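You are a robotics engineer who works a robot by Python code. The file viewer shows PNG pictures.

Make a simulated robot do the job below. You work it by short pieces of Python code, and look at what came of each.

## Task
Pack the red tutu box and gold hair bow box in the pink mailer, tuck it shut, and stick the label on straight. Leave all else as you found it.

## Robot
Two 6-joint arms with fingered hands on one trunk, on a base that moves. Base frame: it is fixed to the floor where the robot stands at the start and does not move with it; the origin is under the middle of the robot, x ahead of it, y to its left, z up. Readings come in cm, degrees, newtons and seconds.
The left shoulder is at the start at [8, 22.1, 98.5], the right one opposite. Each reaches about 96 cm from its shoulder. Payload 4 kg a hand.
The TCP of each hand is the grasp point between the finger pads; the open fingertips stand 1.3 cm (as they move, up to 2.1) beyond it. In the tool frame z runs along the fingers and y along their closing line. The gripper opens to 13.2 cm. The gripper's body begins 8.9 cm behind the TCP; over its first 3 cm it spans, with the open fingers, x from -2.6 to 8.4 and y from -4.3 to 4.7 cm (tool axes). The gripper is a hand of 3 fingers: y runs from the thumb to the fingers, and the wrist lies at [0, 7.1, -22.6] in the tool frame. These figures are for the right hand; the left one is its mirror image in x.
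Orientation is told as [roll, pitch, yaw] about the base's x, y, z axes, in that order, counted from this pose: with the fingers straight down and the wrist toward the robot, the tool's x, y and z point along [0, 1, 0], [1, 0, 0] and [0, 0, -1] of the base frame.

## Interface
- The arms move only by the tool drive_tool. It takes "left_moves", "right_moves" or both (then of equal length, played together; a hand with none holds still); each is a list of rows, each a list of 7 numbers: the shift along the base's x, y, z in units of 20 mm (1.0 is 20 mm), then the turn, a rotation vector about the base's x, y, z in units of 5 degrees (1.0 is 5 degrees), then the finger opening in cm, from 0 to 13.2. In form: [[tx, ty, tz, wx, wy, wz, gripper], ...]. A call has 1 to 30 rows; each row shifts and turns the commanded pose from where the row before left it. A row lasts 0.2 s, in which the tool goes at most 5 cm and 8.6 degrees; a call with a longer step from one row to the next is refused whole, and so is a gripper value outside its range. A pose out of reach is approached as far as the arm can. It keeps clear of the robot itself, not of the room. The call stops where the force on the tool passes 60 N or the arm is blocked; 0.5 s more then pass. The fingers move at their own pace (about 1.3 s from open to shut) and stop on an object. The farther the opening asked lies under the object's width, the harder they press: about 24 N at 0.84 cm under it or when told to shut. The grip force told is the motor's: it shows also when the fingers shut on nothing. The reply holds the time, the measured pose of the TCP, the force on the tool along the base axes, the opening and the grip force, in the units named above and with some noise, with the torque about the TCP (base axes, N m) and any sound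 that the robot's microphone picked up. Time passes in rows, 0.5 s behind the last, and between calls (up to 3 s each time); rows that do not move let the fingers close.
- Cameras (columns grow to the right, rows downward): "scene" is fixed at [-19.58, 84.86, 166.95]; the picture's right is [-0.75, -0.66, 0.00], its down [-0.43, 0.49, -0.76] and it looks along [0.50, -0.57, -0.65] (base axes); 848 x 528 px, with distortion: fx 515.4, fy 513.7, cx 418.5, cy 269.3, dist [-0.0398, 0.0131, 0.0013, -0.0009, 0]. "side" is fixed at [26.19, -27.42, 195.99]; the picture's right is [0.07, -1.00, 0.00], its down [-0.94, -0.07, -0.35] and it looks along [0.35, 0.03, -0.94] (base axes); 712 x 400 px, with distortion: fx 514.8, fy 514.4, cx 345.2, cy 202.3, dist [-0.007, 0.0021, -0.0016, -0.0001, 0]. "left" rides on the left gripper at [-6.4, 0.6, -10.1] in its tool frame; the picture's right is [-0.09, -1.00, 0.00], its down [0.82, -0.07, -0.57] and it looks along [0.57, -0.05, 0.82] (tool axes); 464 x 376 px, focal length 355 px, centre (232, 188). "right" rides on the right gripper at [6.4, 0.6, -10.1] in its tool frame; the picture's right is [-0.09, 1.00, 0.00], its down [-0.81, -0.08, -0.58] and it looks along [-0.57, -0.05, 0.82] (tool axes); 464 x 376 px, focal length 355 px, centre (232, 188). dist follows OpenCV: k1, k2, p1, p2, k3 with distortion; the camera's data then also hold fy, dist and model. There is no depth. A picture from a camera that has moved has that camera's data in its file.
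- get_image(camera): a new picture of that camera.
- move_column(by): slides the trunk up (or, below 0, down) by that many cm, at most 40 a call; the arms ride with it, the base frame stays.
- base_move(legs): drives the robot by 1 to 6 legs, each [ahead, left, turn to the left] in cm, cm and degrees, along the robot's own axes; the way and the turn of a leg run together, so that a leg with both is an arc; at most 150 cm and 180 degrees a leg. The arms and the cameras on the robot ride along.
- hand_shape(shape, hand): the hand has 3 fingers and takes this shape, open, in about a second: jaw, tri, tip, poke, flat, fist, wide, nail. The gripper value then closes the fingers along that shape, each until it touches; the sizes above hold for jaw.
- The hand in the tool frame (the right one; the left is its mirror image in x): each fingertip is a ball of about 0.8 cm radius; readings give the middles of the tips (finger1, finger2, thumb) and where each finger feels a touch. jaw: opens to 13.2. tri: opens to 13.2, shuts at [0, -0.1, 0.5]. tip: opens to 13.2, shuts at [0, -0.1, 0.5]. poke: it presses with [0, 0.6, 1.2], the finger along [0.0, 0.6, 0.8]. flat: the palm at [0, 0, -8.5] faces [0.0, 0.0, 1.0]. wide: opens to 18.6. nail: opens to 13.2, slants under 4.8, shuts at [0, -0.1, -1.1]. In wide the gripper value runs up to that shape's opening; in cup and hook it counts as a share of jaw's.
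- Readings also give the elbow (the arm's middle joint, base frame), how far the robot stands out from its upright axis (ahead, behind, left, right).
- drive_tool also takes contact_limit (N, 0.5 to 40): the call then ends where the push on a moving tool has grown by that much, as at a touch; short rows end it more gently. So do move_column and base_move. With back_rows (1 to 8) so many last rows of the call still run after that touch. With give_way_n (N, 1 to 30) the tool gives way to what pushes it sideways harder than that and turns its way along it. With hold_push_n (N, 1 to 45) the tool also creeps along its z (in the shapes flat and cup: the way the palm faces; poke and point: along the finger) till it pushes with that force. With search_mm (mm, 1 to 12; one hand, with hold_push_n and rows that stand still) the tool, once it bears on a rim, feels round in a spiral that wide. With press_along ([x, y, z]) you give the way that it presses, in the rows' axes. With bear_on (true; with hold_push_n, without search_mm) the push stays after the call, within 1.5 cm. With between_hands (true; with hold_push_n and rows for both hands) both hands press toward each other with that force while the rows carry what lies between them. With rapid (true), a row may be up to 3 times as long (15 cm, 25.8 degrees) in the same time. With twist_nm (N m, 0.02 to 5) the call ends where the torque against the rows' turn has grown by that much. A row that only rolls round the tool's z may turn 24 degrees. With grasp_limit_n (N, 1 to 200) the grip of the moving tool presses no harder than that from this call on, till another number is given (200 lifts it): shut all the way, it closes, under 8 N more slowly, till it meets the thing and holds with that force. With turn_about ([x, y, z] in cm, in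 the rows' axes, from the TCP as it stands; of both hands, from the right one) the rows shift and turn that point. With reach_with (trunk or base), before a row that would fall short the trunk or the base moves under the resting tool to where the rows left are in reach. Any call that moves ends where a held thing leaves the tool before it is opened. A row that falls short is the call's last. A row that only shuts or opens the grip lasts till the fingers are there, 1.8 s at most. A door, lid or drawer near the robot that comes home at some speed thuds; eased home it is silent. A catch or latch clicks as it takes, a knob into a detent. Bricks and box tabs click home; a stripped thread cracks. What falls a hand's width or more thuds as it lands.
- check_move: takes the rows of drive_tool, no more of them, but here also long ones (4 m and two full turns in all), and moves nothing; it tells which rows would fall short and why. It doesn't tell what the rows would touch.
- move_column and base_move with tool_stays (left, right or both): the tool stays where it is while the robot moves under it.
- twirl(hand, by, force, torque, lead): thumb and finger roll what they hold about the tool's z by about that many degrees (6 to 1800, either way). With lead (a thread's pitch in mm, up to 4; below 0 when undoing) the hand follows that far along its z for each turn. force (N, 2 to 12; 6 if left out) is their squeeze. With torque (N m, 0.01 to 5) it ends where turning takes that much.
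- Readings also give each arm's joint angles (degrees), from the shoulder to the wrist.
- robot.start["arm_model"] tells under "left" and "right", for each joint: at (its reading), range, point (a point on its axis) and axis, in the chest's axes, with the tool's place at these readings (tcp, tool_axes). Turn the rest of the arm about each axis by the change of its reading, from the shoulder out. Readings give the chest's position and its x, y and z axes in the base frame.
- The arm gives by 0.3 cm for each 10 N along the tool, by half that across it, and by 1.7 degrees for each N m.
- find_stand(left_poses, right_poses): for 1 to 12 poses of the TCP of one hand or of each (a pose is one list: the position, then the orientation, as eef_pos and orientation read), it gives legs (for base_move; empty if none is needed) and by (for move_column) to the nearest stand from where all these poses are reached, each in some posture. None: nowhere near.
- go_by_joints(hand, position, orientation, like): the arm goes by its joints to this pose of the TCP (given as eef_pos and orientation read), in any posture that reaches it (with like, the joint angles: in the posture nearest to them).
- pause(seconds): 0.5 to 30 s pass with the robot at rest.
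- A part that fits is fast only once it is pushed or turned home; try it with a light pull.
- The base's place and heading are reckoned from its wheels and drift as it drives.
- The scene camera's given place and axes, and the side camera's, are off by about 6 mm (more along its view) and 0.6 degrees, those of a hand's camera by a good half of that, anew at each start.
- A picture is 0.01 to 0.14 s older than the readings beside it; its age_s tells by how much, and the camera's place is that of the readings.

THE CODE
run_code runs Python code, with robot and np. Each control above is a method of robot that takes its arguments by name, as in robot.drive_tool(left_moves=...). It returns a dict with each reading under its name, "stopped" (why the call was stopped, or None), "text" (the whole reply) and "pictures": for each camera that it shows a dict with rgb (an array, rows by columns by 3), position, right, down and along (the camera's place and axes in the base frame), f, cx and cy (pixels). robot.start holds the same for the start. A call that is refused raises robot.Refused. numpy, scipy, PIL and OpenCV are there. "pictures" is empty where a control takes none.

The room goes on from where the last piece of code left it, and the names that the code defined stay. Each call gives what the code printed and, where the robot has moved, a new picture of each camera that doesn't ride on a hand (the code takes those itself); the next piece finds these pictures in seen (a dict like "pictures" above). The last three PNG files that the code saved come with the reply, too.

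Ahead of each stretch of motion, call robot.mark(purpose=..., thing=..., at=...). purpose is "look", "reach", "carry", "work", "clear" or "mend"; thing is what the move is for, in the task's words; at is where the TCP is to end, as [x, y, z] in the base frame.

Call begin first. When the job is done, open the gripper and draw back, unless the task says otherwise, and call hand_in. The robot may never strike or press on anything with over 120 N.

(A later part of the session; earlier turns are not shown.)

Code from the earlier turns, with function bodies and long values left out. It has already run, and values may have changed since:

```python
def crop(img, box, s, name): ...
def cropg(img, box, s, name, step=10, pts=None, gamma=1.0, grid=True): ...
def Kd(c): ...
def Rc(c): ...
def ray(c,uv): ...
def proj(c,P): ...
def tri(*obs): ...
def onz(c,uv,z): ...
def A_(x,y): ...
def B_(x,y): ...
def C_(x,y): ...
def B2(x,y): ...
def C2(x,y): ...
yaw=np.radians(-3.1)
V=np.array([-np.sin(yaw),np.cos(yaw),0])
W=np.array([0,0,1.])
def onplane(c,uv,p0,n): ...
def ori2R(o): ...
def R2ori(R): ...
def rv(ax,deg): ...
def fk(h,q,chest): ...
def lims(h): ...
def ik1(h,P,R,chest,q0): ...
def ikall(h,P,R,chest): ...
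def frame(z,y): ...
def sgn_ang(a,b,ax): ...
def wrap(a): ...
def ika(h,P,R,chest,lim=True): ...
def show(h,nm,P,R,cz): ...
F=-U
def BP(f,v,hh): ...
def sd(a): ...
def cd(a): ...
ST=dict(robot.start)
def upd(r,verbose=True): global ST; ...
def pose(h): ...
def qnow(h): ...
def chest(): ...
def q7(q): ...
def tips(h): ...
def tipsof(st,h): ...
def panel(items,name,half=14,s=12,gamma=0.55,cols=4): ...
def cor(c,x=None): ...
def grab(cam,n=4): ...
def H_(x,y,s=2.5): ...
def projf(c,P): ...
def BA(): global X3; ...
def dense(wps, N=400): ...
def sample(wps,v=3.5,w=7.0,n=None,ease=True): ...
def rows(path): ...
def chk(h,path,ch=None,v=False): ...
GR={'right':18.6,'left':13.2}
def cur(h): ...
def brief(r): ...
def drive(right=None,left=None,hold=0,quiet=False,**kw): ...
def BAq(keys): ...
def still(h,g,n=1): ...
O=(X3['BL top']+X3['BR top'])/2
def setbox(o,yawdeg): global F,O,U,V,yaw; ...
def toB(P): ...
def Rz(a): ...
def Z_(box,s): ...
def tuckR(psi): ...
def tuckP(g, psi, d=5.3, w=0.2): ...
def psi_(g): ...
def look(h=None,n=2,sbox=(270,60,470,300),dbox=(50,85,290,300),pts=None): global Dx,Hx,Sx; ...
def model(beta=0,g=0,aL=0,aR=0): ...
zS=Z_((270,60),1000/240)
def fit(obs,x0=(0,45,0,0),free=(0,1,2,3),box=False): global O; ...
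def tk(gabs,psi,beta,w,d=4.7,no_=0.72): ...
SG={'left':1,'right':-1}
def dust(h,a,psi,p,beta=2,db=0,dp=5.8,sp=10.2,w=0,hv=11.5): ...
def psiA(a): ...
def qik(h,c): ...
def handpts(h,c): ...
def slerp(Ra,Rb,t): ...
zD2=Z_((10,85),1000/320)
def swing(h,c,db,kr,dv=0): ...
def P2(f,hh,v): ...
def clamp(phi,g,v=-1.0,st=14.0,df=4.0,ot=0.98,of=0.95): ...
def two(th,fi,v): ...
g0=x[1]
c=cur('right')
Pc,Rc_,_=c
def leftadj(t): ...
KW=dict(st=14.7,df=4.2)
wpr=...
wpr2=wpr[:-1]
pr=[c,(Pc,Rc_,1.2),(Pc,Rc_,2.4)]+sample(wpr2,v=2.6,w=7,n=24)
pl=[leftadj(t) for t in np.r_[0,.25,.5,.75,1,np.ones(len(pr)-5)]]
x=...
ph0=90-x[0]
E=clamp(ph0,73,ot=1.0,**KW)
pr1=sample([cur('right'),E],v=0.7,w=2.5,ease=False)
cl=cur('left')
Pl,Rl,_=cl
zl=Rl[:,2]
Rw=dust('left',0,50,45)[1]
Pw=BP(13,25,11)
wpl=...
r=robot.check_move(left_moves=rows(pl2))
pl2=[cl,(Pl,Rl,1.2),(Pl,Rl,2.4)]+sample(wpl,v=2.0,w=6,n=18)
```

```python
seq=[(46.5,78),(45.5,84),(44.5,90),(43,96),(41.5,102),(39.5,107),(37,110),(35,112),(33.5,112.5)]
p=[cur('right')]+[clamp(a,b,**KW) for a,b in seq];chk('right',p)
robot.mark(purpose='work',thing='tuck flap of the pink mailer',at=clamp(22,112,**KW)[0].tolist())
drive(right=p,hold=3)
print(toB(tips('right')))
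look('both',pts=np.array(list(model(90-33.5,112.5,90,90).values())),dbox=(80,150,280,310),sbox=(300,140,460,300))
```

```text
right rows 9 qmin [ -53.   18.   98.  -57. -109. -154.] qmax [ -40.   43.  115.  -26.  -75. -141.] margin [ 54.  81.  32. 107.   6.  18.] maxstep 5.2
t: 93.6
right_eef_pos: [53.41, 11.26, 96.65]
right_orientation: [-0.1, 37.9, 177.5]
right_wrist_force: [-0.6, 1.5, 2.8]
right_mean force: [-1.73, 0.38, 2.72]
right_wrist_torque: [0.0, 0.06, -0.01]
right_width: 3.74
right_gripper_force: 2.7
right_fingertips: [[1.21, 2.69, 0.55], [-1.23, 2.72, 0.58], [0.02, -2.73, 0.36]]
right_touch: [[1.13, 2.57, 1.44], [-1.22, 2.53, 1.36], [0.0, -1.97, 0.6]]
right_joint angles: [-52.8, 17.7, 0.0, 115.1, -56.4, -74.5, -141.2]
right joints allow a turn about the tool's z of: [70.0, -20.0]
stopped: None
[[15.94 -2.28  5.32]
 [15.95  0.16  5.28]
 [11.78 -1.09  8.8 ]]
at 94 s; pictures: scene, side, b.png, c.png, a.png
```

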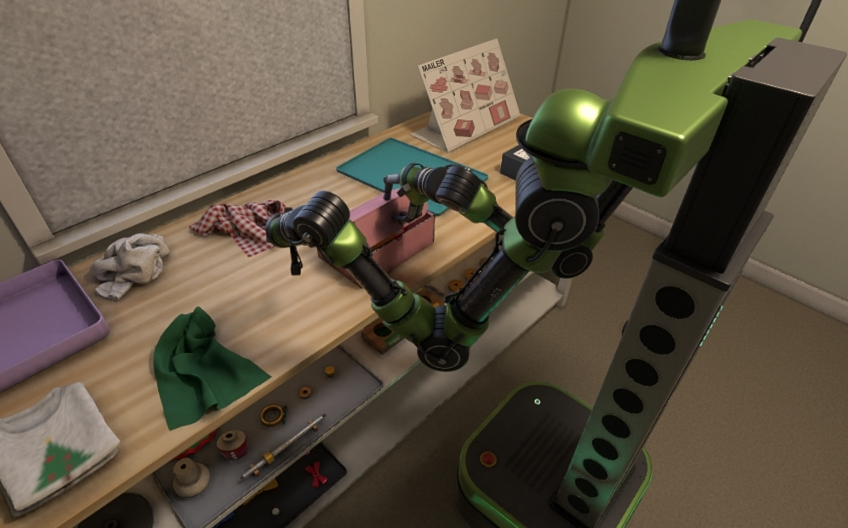

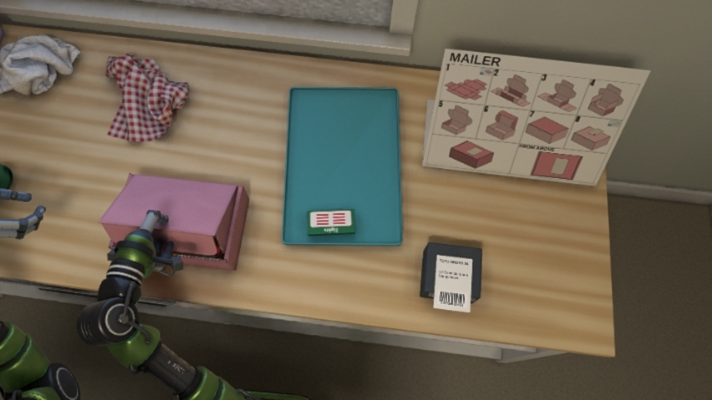

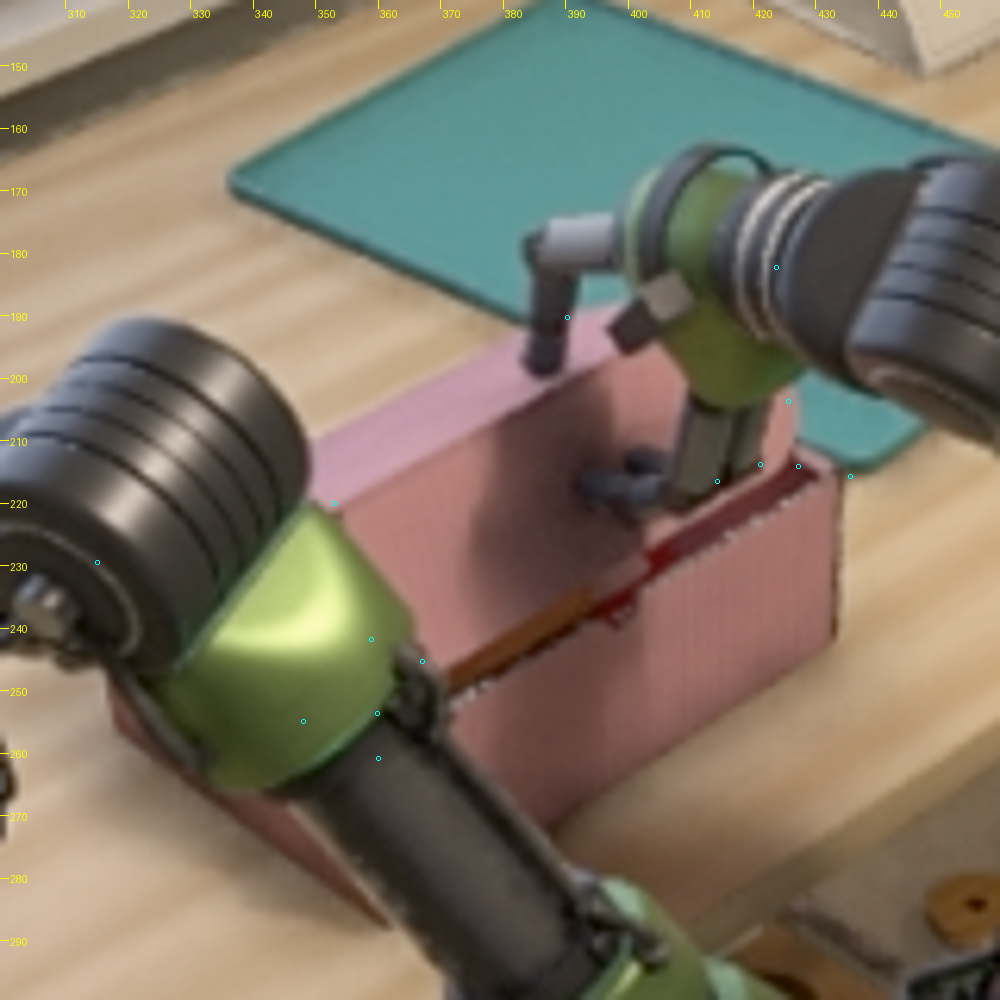

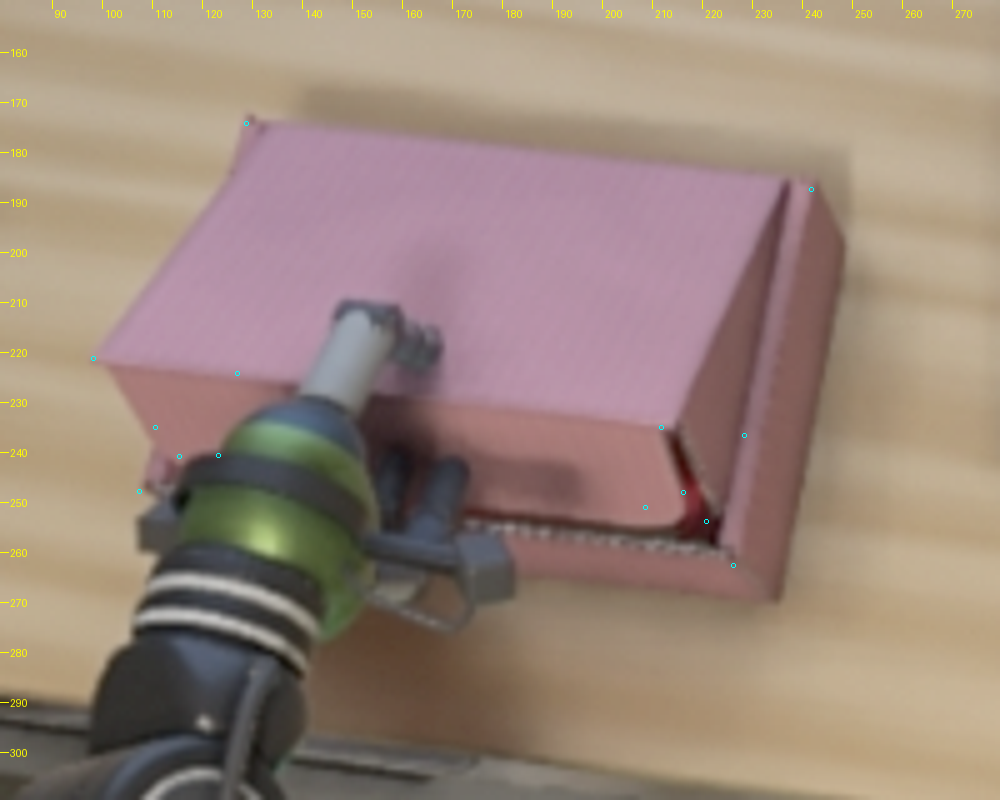

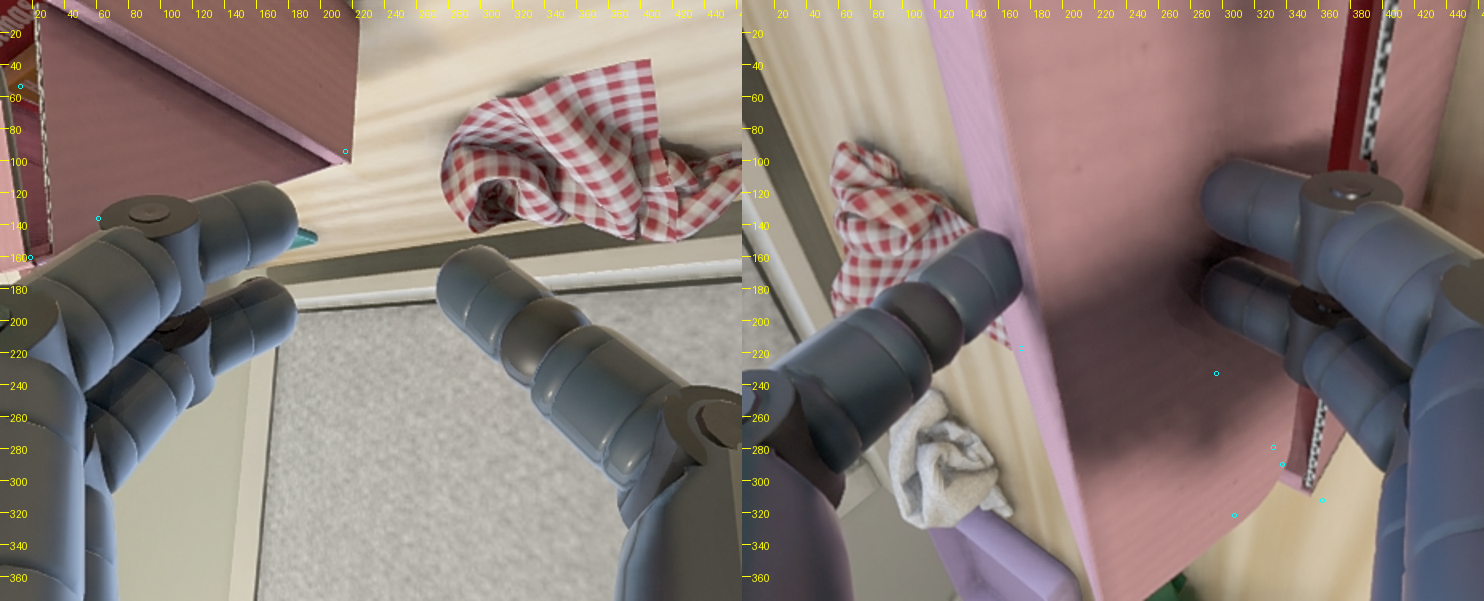

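```python
zD3=Z_((80,150),5);zS3=Z_((300,140),6.25);Hr=Hx['right']
x=fit([(Dx,'lidL',zD3(97,362)),(Dx,'lidR',zD3(676,428)),(Dx,'rimBR',zD3(815,180)),(Dx,'rimBL',zD3(247,116)),(Dx,'rimFR',zD3(741,552)),(Sx,'rimFR',zS3(841,469)),(Sx,'lidL',zS3(338,510)),(Hr,'rimFL',H_(1309-742,496,1.6))],x0=(56.5,110,93,93),free=(0,),box=True)
print(O,np.degrees(yaw));b=x[0]
# tuck edge: intersect sight planes with the circle about the crease
def edge_g(c,uv):
    best=None
    for g in np.arange(95,125,.25):
        m=model(b,g);a_,b_=projf(cor(c),m['tuckL']),projf(cor(c),m['tuckR'])
        if c['name']=='right': b_=projf(cor(c),m['tuckL']*.45+m['tuckR']*.55)
        d=b_-a_;e=abs(d[0]*(uv[1]-a_[1])-d[1]*(uv[0]-a_[0]))/np.linalg.norm(d)
        if best is None or e<best[0]: best=(e,g)
    return best
print(edge_g(Dx,zD3(600,522)),edge_g(Sx,zS3(720,503)),edge_g(Sx,zS3(520,622)),edge_g(Hr,H_(1338-742,80,1.6)))
for g in (106,108,110,112): t=toB(model(b,g)['tuckR']);print(g,t,np.hypot(t[0]+.1,t[2]))
print(toB(tips('right')),toB(model(b,110)['lidR']))
print([toB(onz(cor(Hr),H_(x_-742,y_,1.6),O[2])) for x_,y_ in [(1381,0),(1395,0),(1364,150),(1378,150),(1305,480),(1313,480)]])
```

```text
beta,g,aL,aR,dx,dy,dyaw [ 58.48 110.    93.    93.     0.46  -0.03   0.47] res [ 1.2 -0.1 -1.3 -0.4 -0.2 -0.4  0.4  0.  -0.2  0.2  0.3  0.1 -0.1  0.4  0.8 -0.4]
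[68.07 11.66 89.24] -2.1045038226547113
(np.float64(0.031187645517774042), np.float64(103.0)) (np.float64(0.014105288629293099), np.float64(106.25)) (np.float64(0.03054965260286332), np.float64(106.25)) (np.float64(0.008510924568805943), np.float64(106.5))
106 [16.55 -9.2   1.3 ] 16.699058438021545
108 [16.28 -9.2   1.23] 16.42761126534631
110 [16.01 -9.2   1.17] 16.1547421393688
112 [15.74 -9.2   1.12] 15.88071880613996
[[16.42 -2.14  5.32]
 [16.41  0.3   5.28]
 [12.26 -0.98  8.8 ]] [ 14.43 -11.5    8.91]
[array([16.77, -4.7 ,  0.  ]), array([17.07, -4.71,  0.  ]), array([16.95, -1.23,  0.  ]), array([17.29, -1.29,  0.  ]), array([16.81, 12.42,  0.  ]), array([17.11, 12.19,  0.  ])]
at 94 s; pictures: none, as the robot has not moved
```

```python
c=cur('right');w0=c[2];print(w0)
o=O-0.1*F
def rot_about(c,db,w): 
    Q=rv(V,-db);return (o+Q@(c[0]-o),Q@c[1],w)
c1=(c[0]-c[1][:,1]*0.16+F*0.0,c[1],w0-0.5)
p=[c,rot_about(c1,0.3,w0-.5),rot_about(c1,0.8,w0-.5)]+[rot_about(c1,d,w0-.5) for d in (1.8,3,4.2,5.4,6.6,7.8,9)]
print(toB(handpts('right',p[-1]))[:5])
drive(right=p,hold=2,contact_limit=7)
print(toB(tips('right')))
look('both',pts=np.array(list(model(b+9,111,90,90).values())),dbox=(80,150,280,310),sbox=(300,140,460,300))
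```

```text
3.8193952152384045
[[13.53 -0.96  6.65]
 [16.82 -2.13  2.99]
 [16.81  0.27  2.99]
 [15.7  -0.95 10.47]
 [20.85 -2.11  4.98]]
t: 95.9
right_eef_pos: [52.47, 11.27, 94.37]
right_orientation: [-0.1, 46.8, 177.5]
right_wrist_force: [-1.1, -1.0, 2.2]
right_mean force: [-1.13, -0.3, 2.43]
right_wrist_torque: [0.02, 0.04, 0.01]
right_width: 3.54
right_gripper_force: 5.0
right_fingertips: [[1.18, 2.52, 0.44], [-1.26, 2.5, 0.52], [-0.02, -2.53, 0.45]]
right_touch: [[0.95, 2.41, 1.39], [-1.3, 2.4, 1.42], [0.01, -1.93, 0.59]]
right_joint angles: [-55.9, 11.2, 0.0, 113.6, -68.0, -66.5, -130.2]
right joints allow a turn about the tool's z of: [80.0, -30.0]
stopped: None
[[16.98 -2.13  2.99]
 [16.9   0.31  2.95]
 [13.51 -0.96  6.66]]
at 96 s; pictures: scene, side, b.png, c.png, a.png
```

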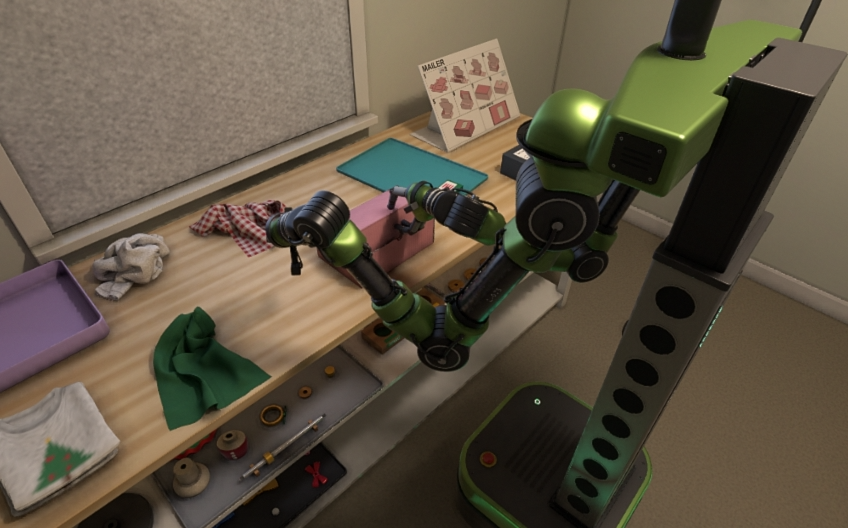

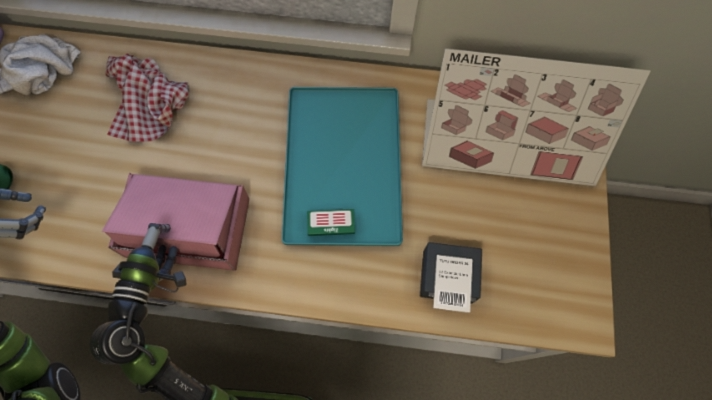

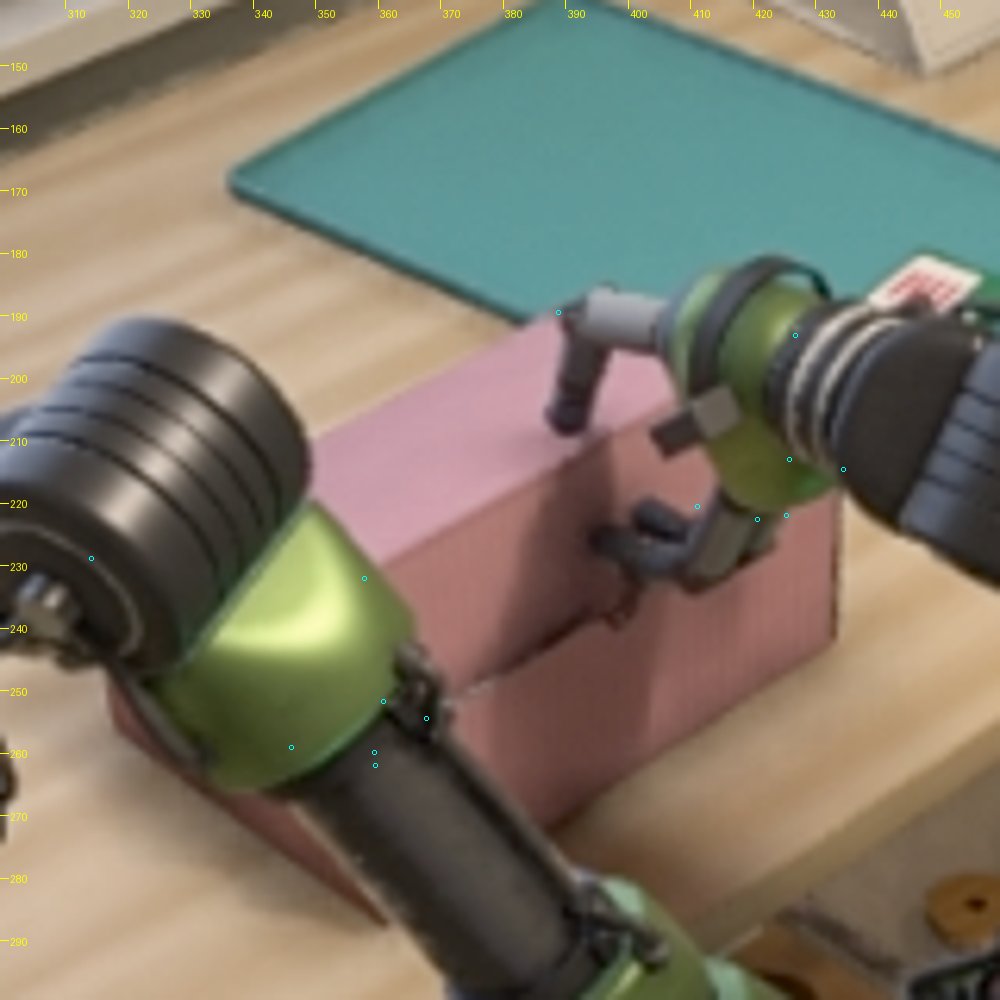

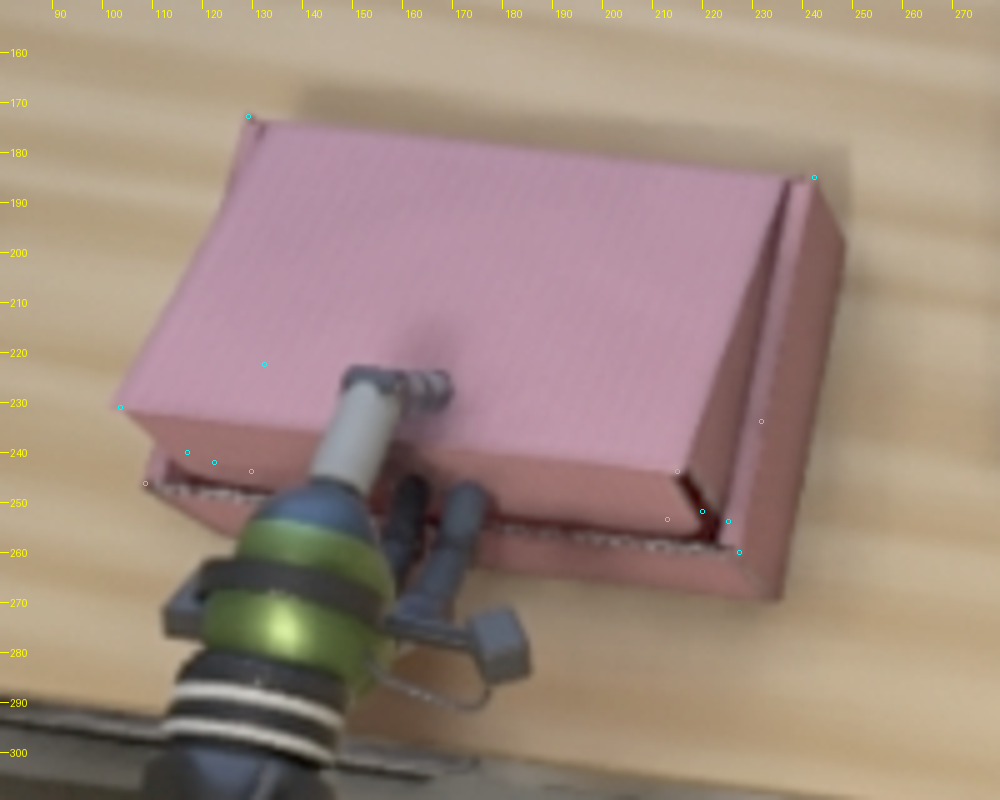

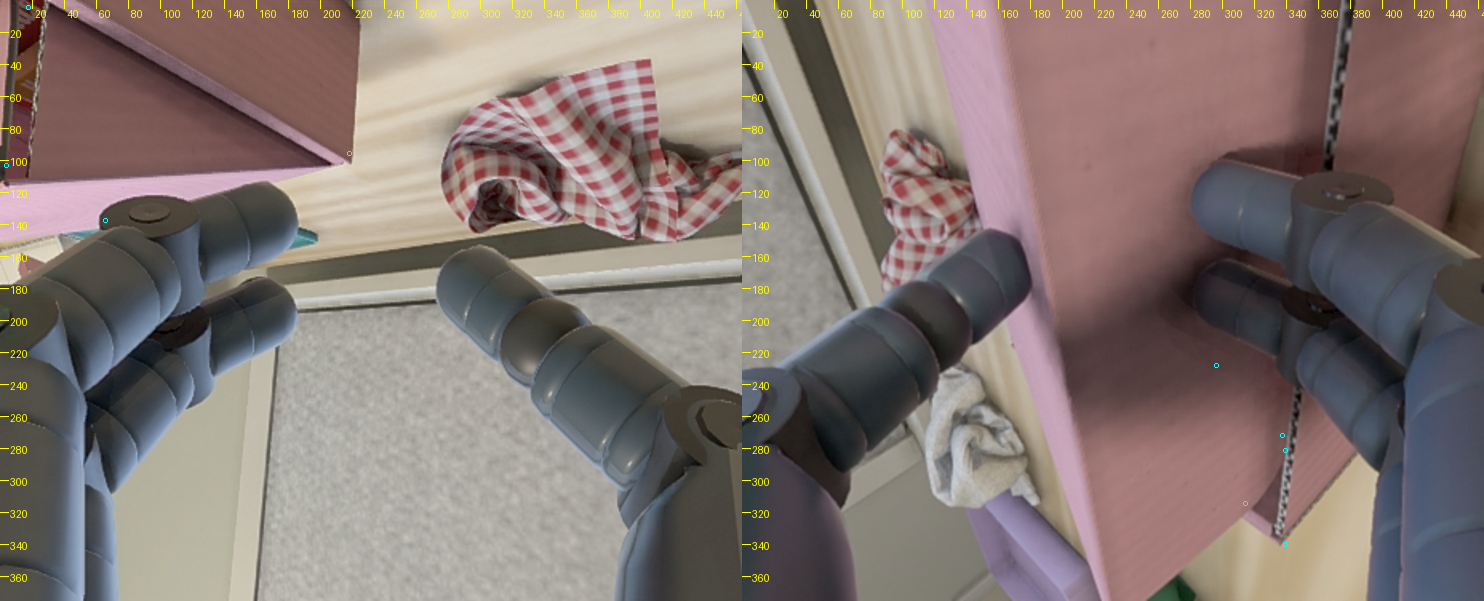

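```python
c=cur('right');th0=toB(tips('right')[2]);R_=c[1]
r0=np.hypot(th0[0]+.1,th0[2]);a0=np.degrees(np.arctan2(th0[2],th0[0]+.1));print(r0,a0)
def thumbpose(f,hh,w,R_=R_,v=th0[1]): return (BP(f,v,hh)-R_@np.array([0,-(w/2+0.85),0.42]),R_,w)
aa=np.r_[np.linspace(a0-1,4.5,13),3.6,2.8,2.0,1.4]
p=[c]
for i,a in enumerate(aa):
    rr=r0-0.33*(a0-a)/22;w=min(5.6,c[2]+0.45*(i+1))
    p.append(thumbpose(-.1+rr*cd(a),rr*sd(a),w))
chk('right',p)
print(robot.check_move(right_moves=rows(p))['text'])
robot.mark(purpose='work',thing='lid of the pink mailer',at=p[-1][0].tolist())
drive(right=p,contact_limit=11)
print(toB(tips('right')))
look('both',pts=np.array([v for k,v in model(90,90,90,90).items() if k[:3] in('rim','lid')]),dbox=(80,150,280,310),sbox=(300,140,460,300))
```

```text
15.153234659000823 26.080555499682905
right rows 17 qmin [ -58.    5.  108.  -74.  -67. -130.] qmax [ -56.   11.  114.  -68.  -65. -118.] margin [49. 71. 33. 90. 48. 42.] maxstep 1.1
every row is in reach
right fingertips at the last pose, as now bent (base frame): [[49.3, 10.2, 85.1], [49.4, 12.6, 85.1], [52.7, 11.3, 88.8]]
t: 98.2
right_eef_pos: [51.16, 11.37, 92.03]
right_orientation: [-0.1, 47.0, 177.5]
right_wrist_force: [0.6, 1.4, 3.7]
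right_wrist_torque: [-0.04, 0.05, -0.02]
right_width: 5.11
right_gripper_force: 4.5
right_fingertips: [[1.22, 2.48, 0.41], [-1.18, 3.01, 0.42], [0.07, -3.94, 0.47]]
right_touch: [[1.13, 2.83, 1.11], -, [0.08, -3.08, 0.63]]
right_joint angles: [-57.7, 8.5, 0.0, 112.6, -71.0, -66.4, -125.7]
right joints allow a turn about the tool's z of: [80.0, -30.0]
stopped in row 8 (right hand): the force on the tool changed by as much as was asked; the commanded pose now lies on the row's line, as far along as the tool got
stopped: stopped in row 8 (right hand): the force on the tool changed by as much as was asked; the commanded pose now lies on the row's line, as far along as the tool got
[[18.28 -2.12  0.69]
 [18.62  0.28  0.3 ]
 [13.85 -1.    5.35]]
at 98 s; pictures: scene, side, b.png, c.png, a.png
```

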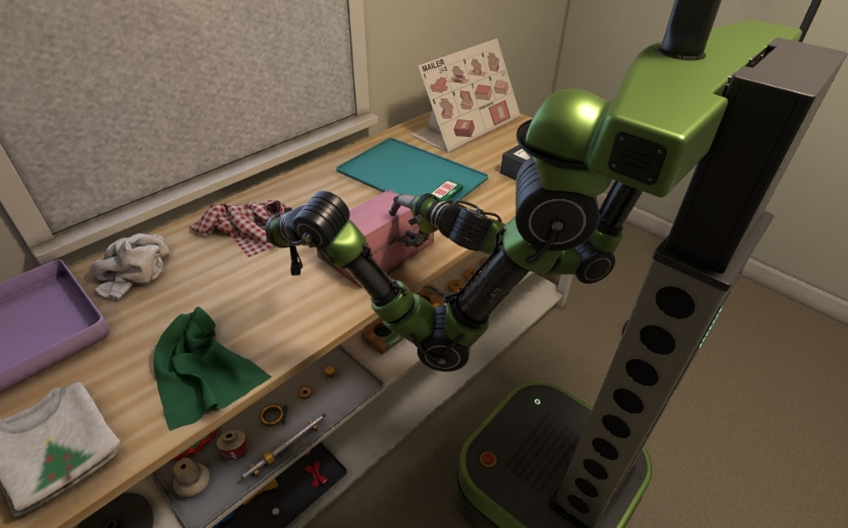

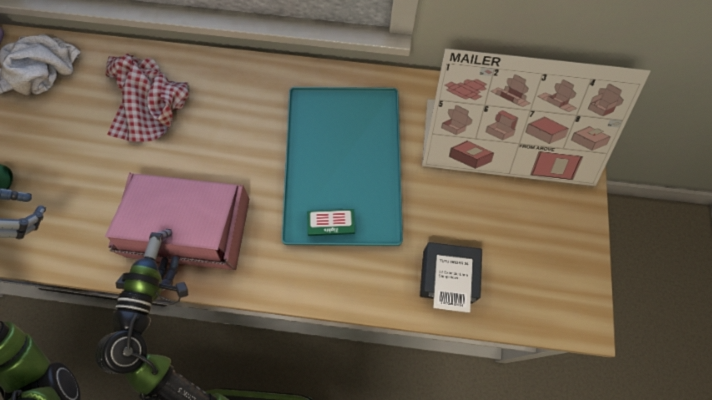

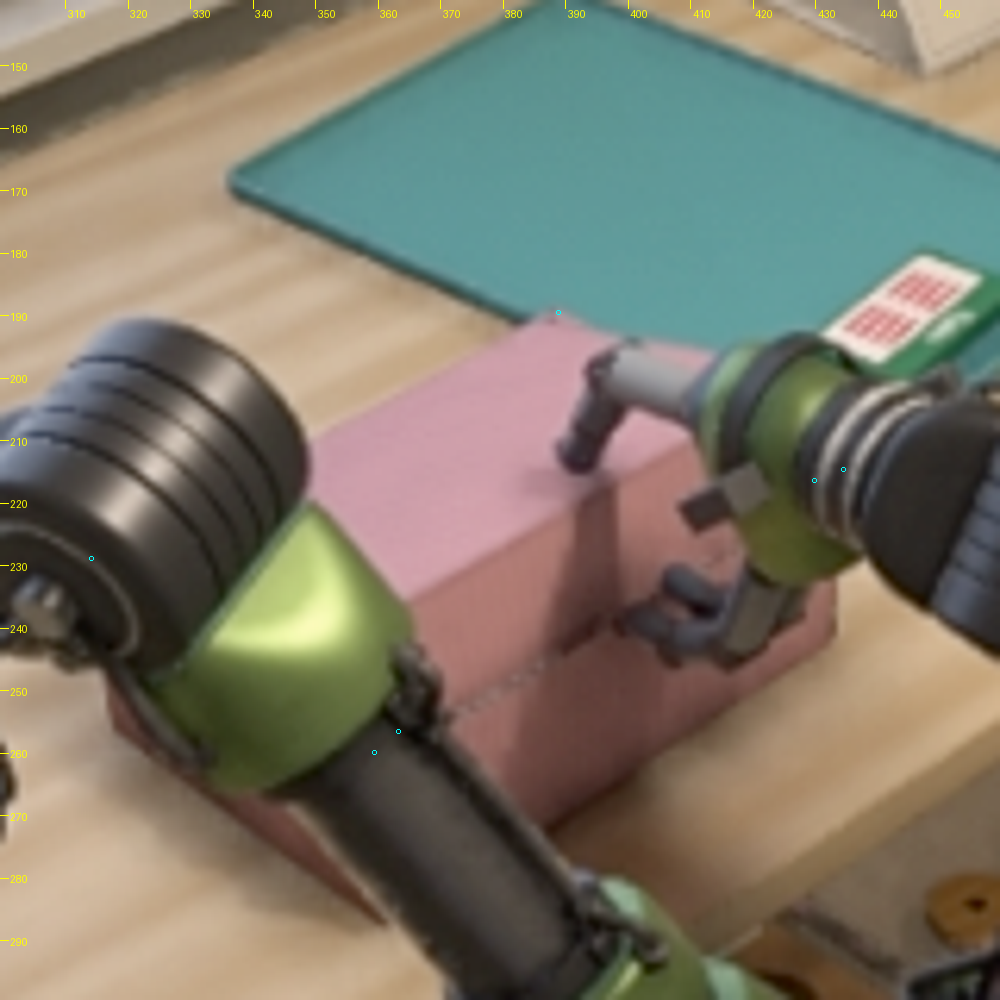

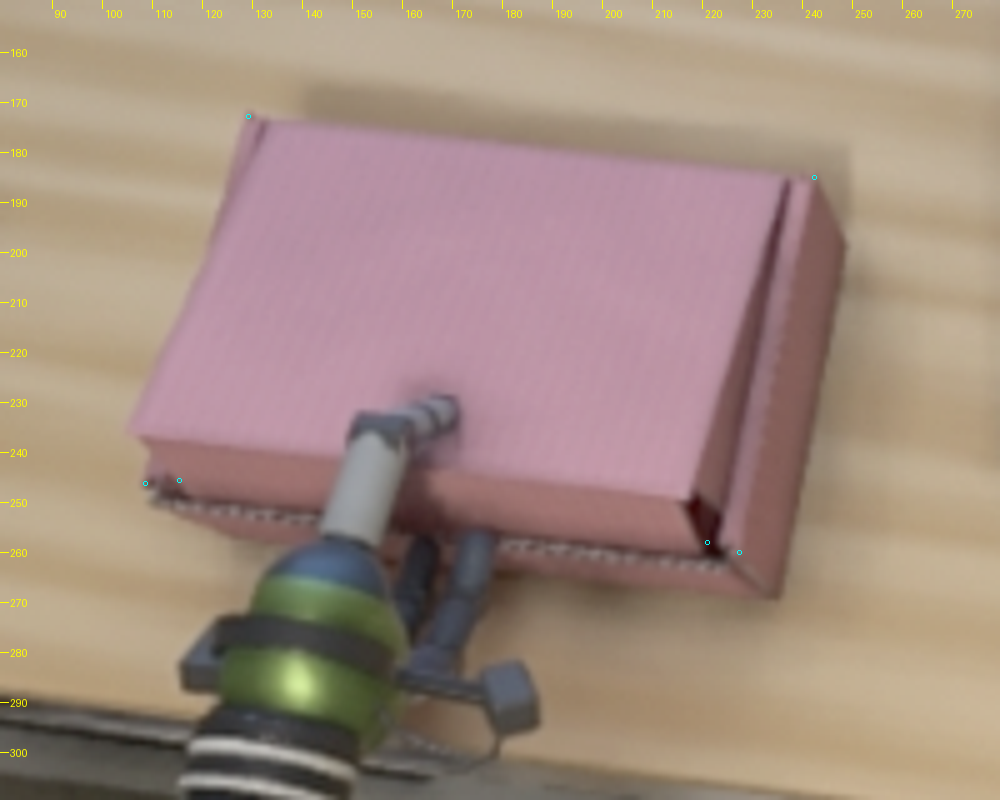

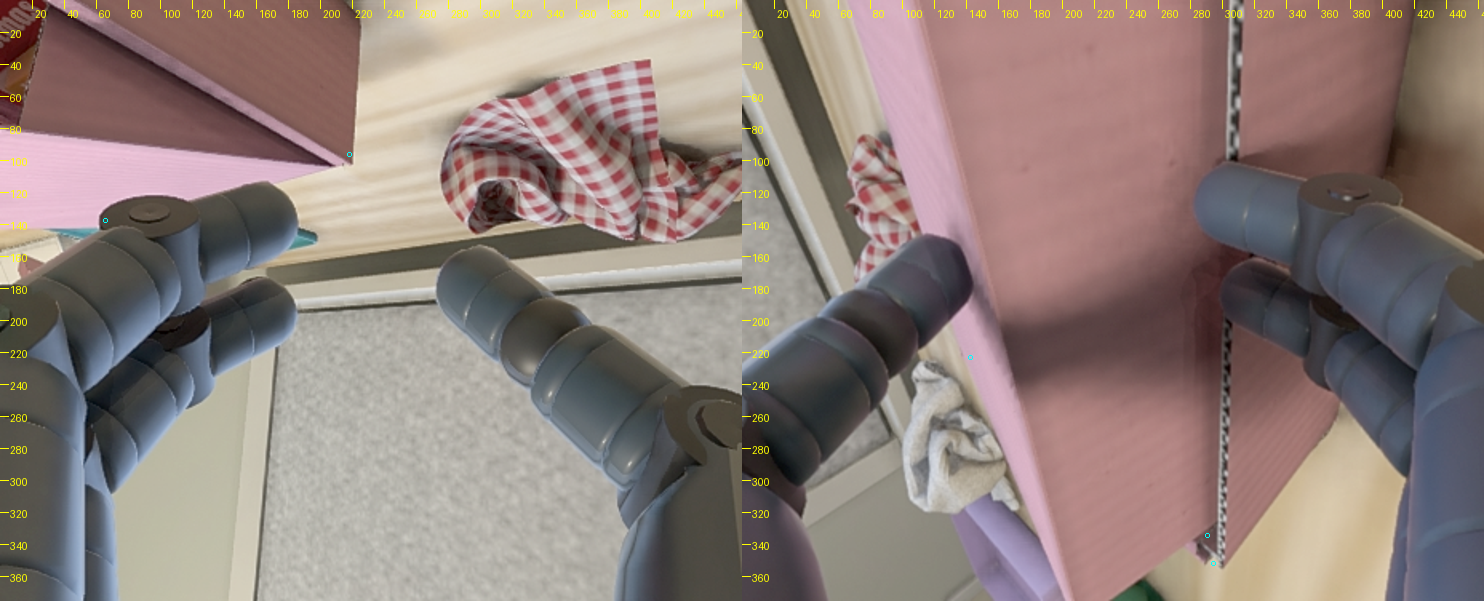

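```python
c=cur('right');th0=toB(tips('right')[2])
r0=np.hypot(th0[0]+.1,th0[2]);a0=np.degrees(np.arctan2(th0[2],th0[0]+.1));print(r0,a0)
def tp(a,psi,w,rr): 
    Rr=tuckR(psi);return (BP(-.1+rr*cd(a),-1,rr*sd(a))-Rr@np.array([0,-(w/2+0.95),0.42]),Rr,w)
p=[c,tp(a0-.3,42,5.6,r0),tp(a0-.8,36,5.6,r0-.05),tp(a0-1.5,30,5.6,r0-.12),tp(a0-2.5,26,6.2,r0-.2)]
for a in np.r_[np.linspace(a0-4,4.5,9),3.6,2.8,2.0,1.2]: p.append(tp(a,26,6.2,r0-.2-.25*(a0-2.5-a)/18))
chk('right',p)
for c_ in p[::3]: print(toB(handpts('right',c_))[:2].round(1).tolist())
drive(right=p,contact_limit=11)
print(toB(tips('right')))
look('both',pts=np.array([v for k,v in model(90,90,90,90).items() if k[:3] in('rim','lid')]),dbox=(80,150,280,310),sbox=(300,140,460,300))
```

```text
14.942023985994167 20.966254394755552
right rows 17 qmin [ -58.    8.  112.  -71.  -83. -142.] qmax [ -52.   17.  115.  -49.  -66. -126.] margin [49. 74. 32. 93. 32. 30.] maxstep 6.5
[[14.1, -0.9, 5.1], [19.0, -2.1, -0.2]]
[[14.0, -1.0, 4.9], [20.2, -2.2, 1.2]]
[[14.2, -1.0, 3.9], [21.2, -2.2, 0.3]]
[[14.4, -1.0, 2.7], [21.4, -2.2, -0.8]]
[[14.5, -1.0, 1.5], [21.5, -2.2, -2.0]]
[[14.6, -1.0, 0.7], [21.5, -2.2, -2.8]]
t: 99.2
right_eef_pos: [51.04, 11.37, 92.08]
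right_orientation: [0.0, 42.4, 177.5]
right_wrist_force: [0.4, -0.1, -0.7]
right_wrist_torque: [-0.01, 0.0, 0.01]
right_width: 5.56
right_gripper_force: 0.0
right_fingertips: [[1.18, 3.49, 0.54], [-1.2, 3.48, 0.49], [0.07, -3.94, 0.47]]
right_joint angles: [-56.6, 10.3, 0.0, 113.8, -65.2, -69.6, -130.6]
right joints allow a turn about the tool's z of: [70.0, -30.0]
stopped in row 3 (right hand): the held thing left the tool; the commanded pose is now the measured one
stopped: stopped in row 3 (right hand): the held thing left the tool; the commanded pose is now the measured one
[[19.22 -2.08  0.08]
 [19.23  0.3   0.13]
 [13.78 -1.01  5.15]]
at 99 s; pictures: scene, side, b.png, c.png, a.png
```

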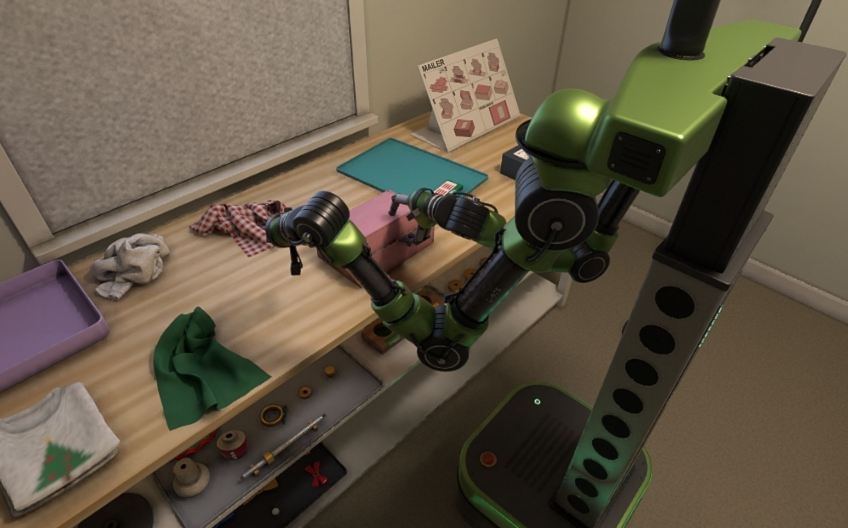

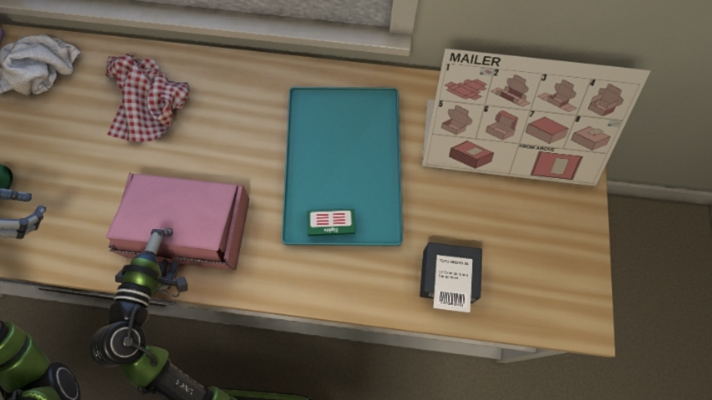

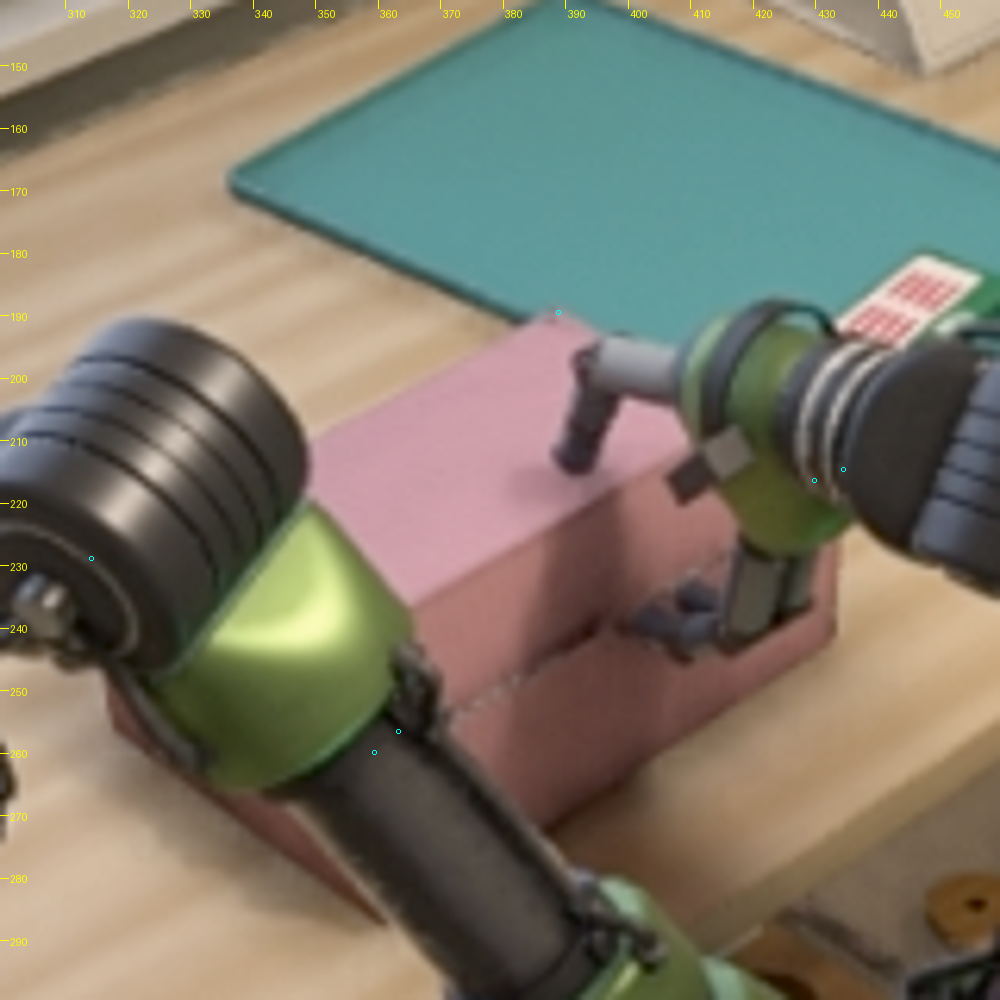

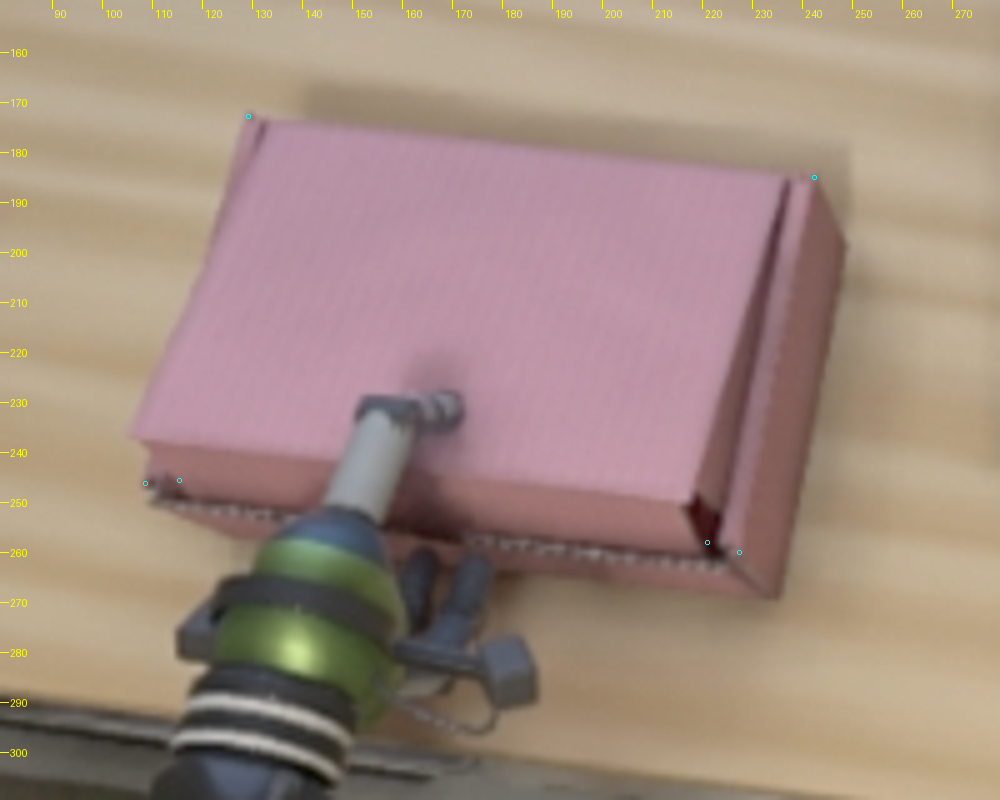

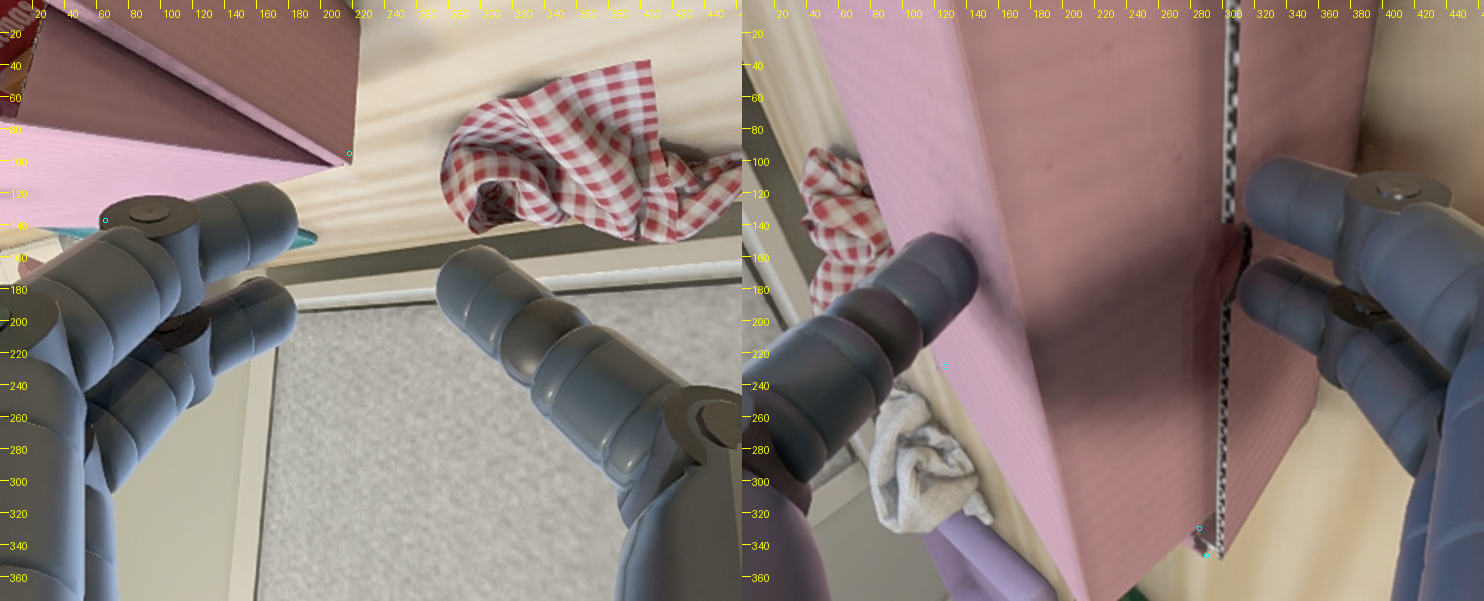

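```python
GR['right']=5.6
p=[cur('right')]+p[2:]
drive(right=p,contact_limit=11)
print(toB(tips('right')))
look('both',pts=np.array([v for k,v in model(90,90,90,90).items() if k[:3] in('rim','lid')]),dbox=(80,150,280,310),sbox=(300,140,460,300))
```

```text
t: 102.9
right_eef_pos: [50.0, 11.32, 88.22]
right_orientation: [-0.1, 26.9, 177.8]
right_wrist_force: [-0.7, -0.5, 1.8]
right_wrist_torque: [-0.02, -0.08, 0.0]
right_width: 6.18
right_gripper_force: 0.0
right_fingertips: [[1.26, 3.95, 0.57], [-1.18, 3.92, 0.54], [-0.09, -3.98, 0.43]]
right_touch: [-, -, [0.05, -3.68, 1.02]]
right_joint angles: [-53.3, 13.0, 0.0, 112.4, -50.5, -78.5, -136.6]
right joints allow a turn about the tool's z of: [60.0, -30.0]
stopped: None
[[21.31 -2.26 -3.32]
 [21.29  0.18 -3.28]
 [14.3  -0.92  0.39]]
at 103 s; pictures: scene, side, b.png, c.png, a.png
```

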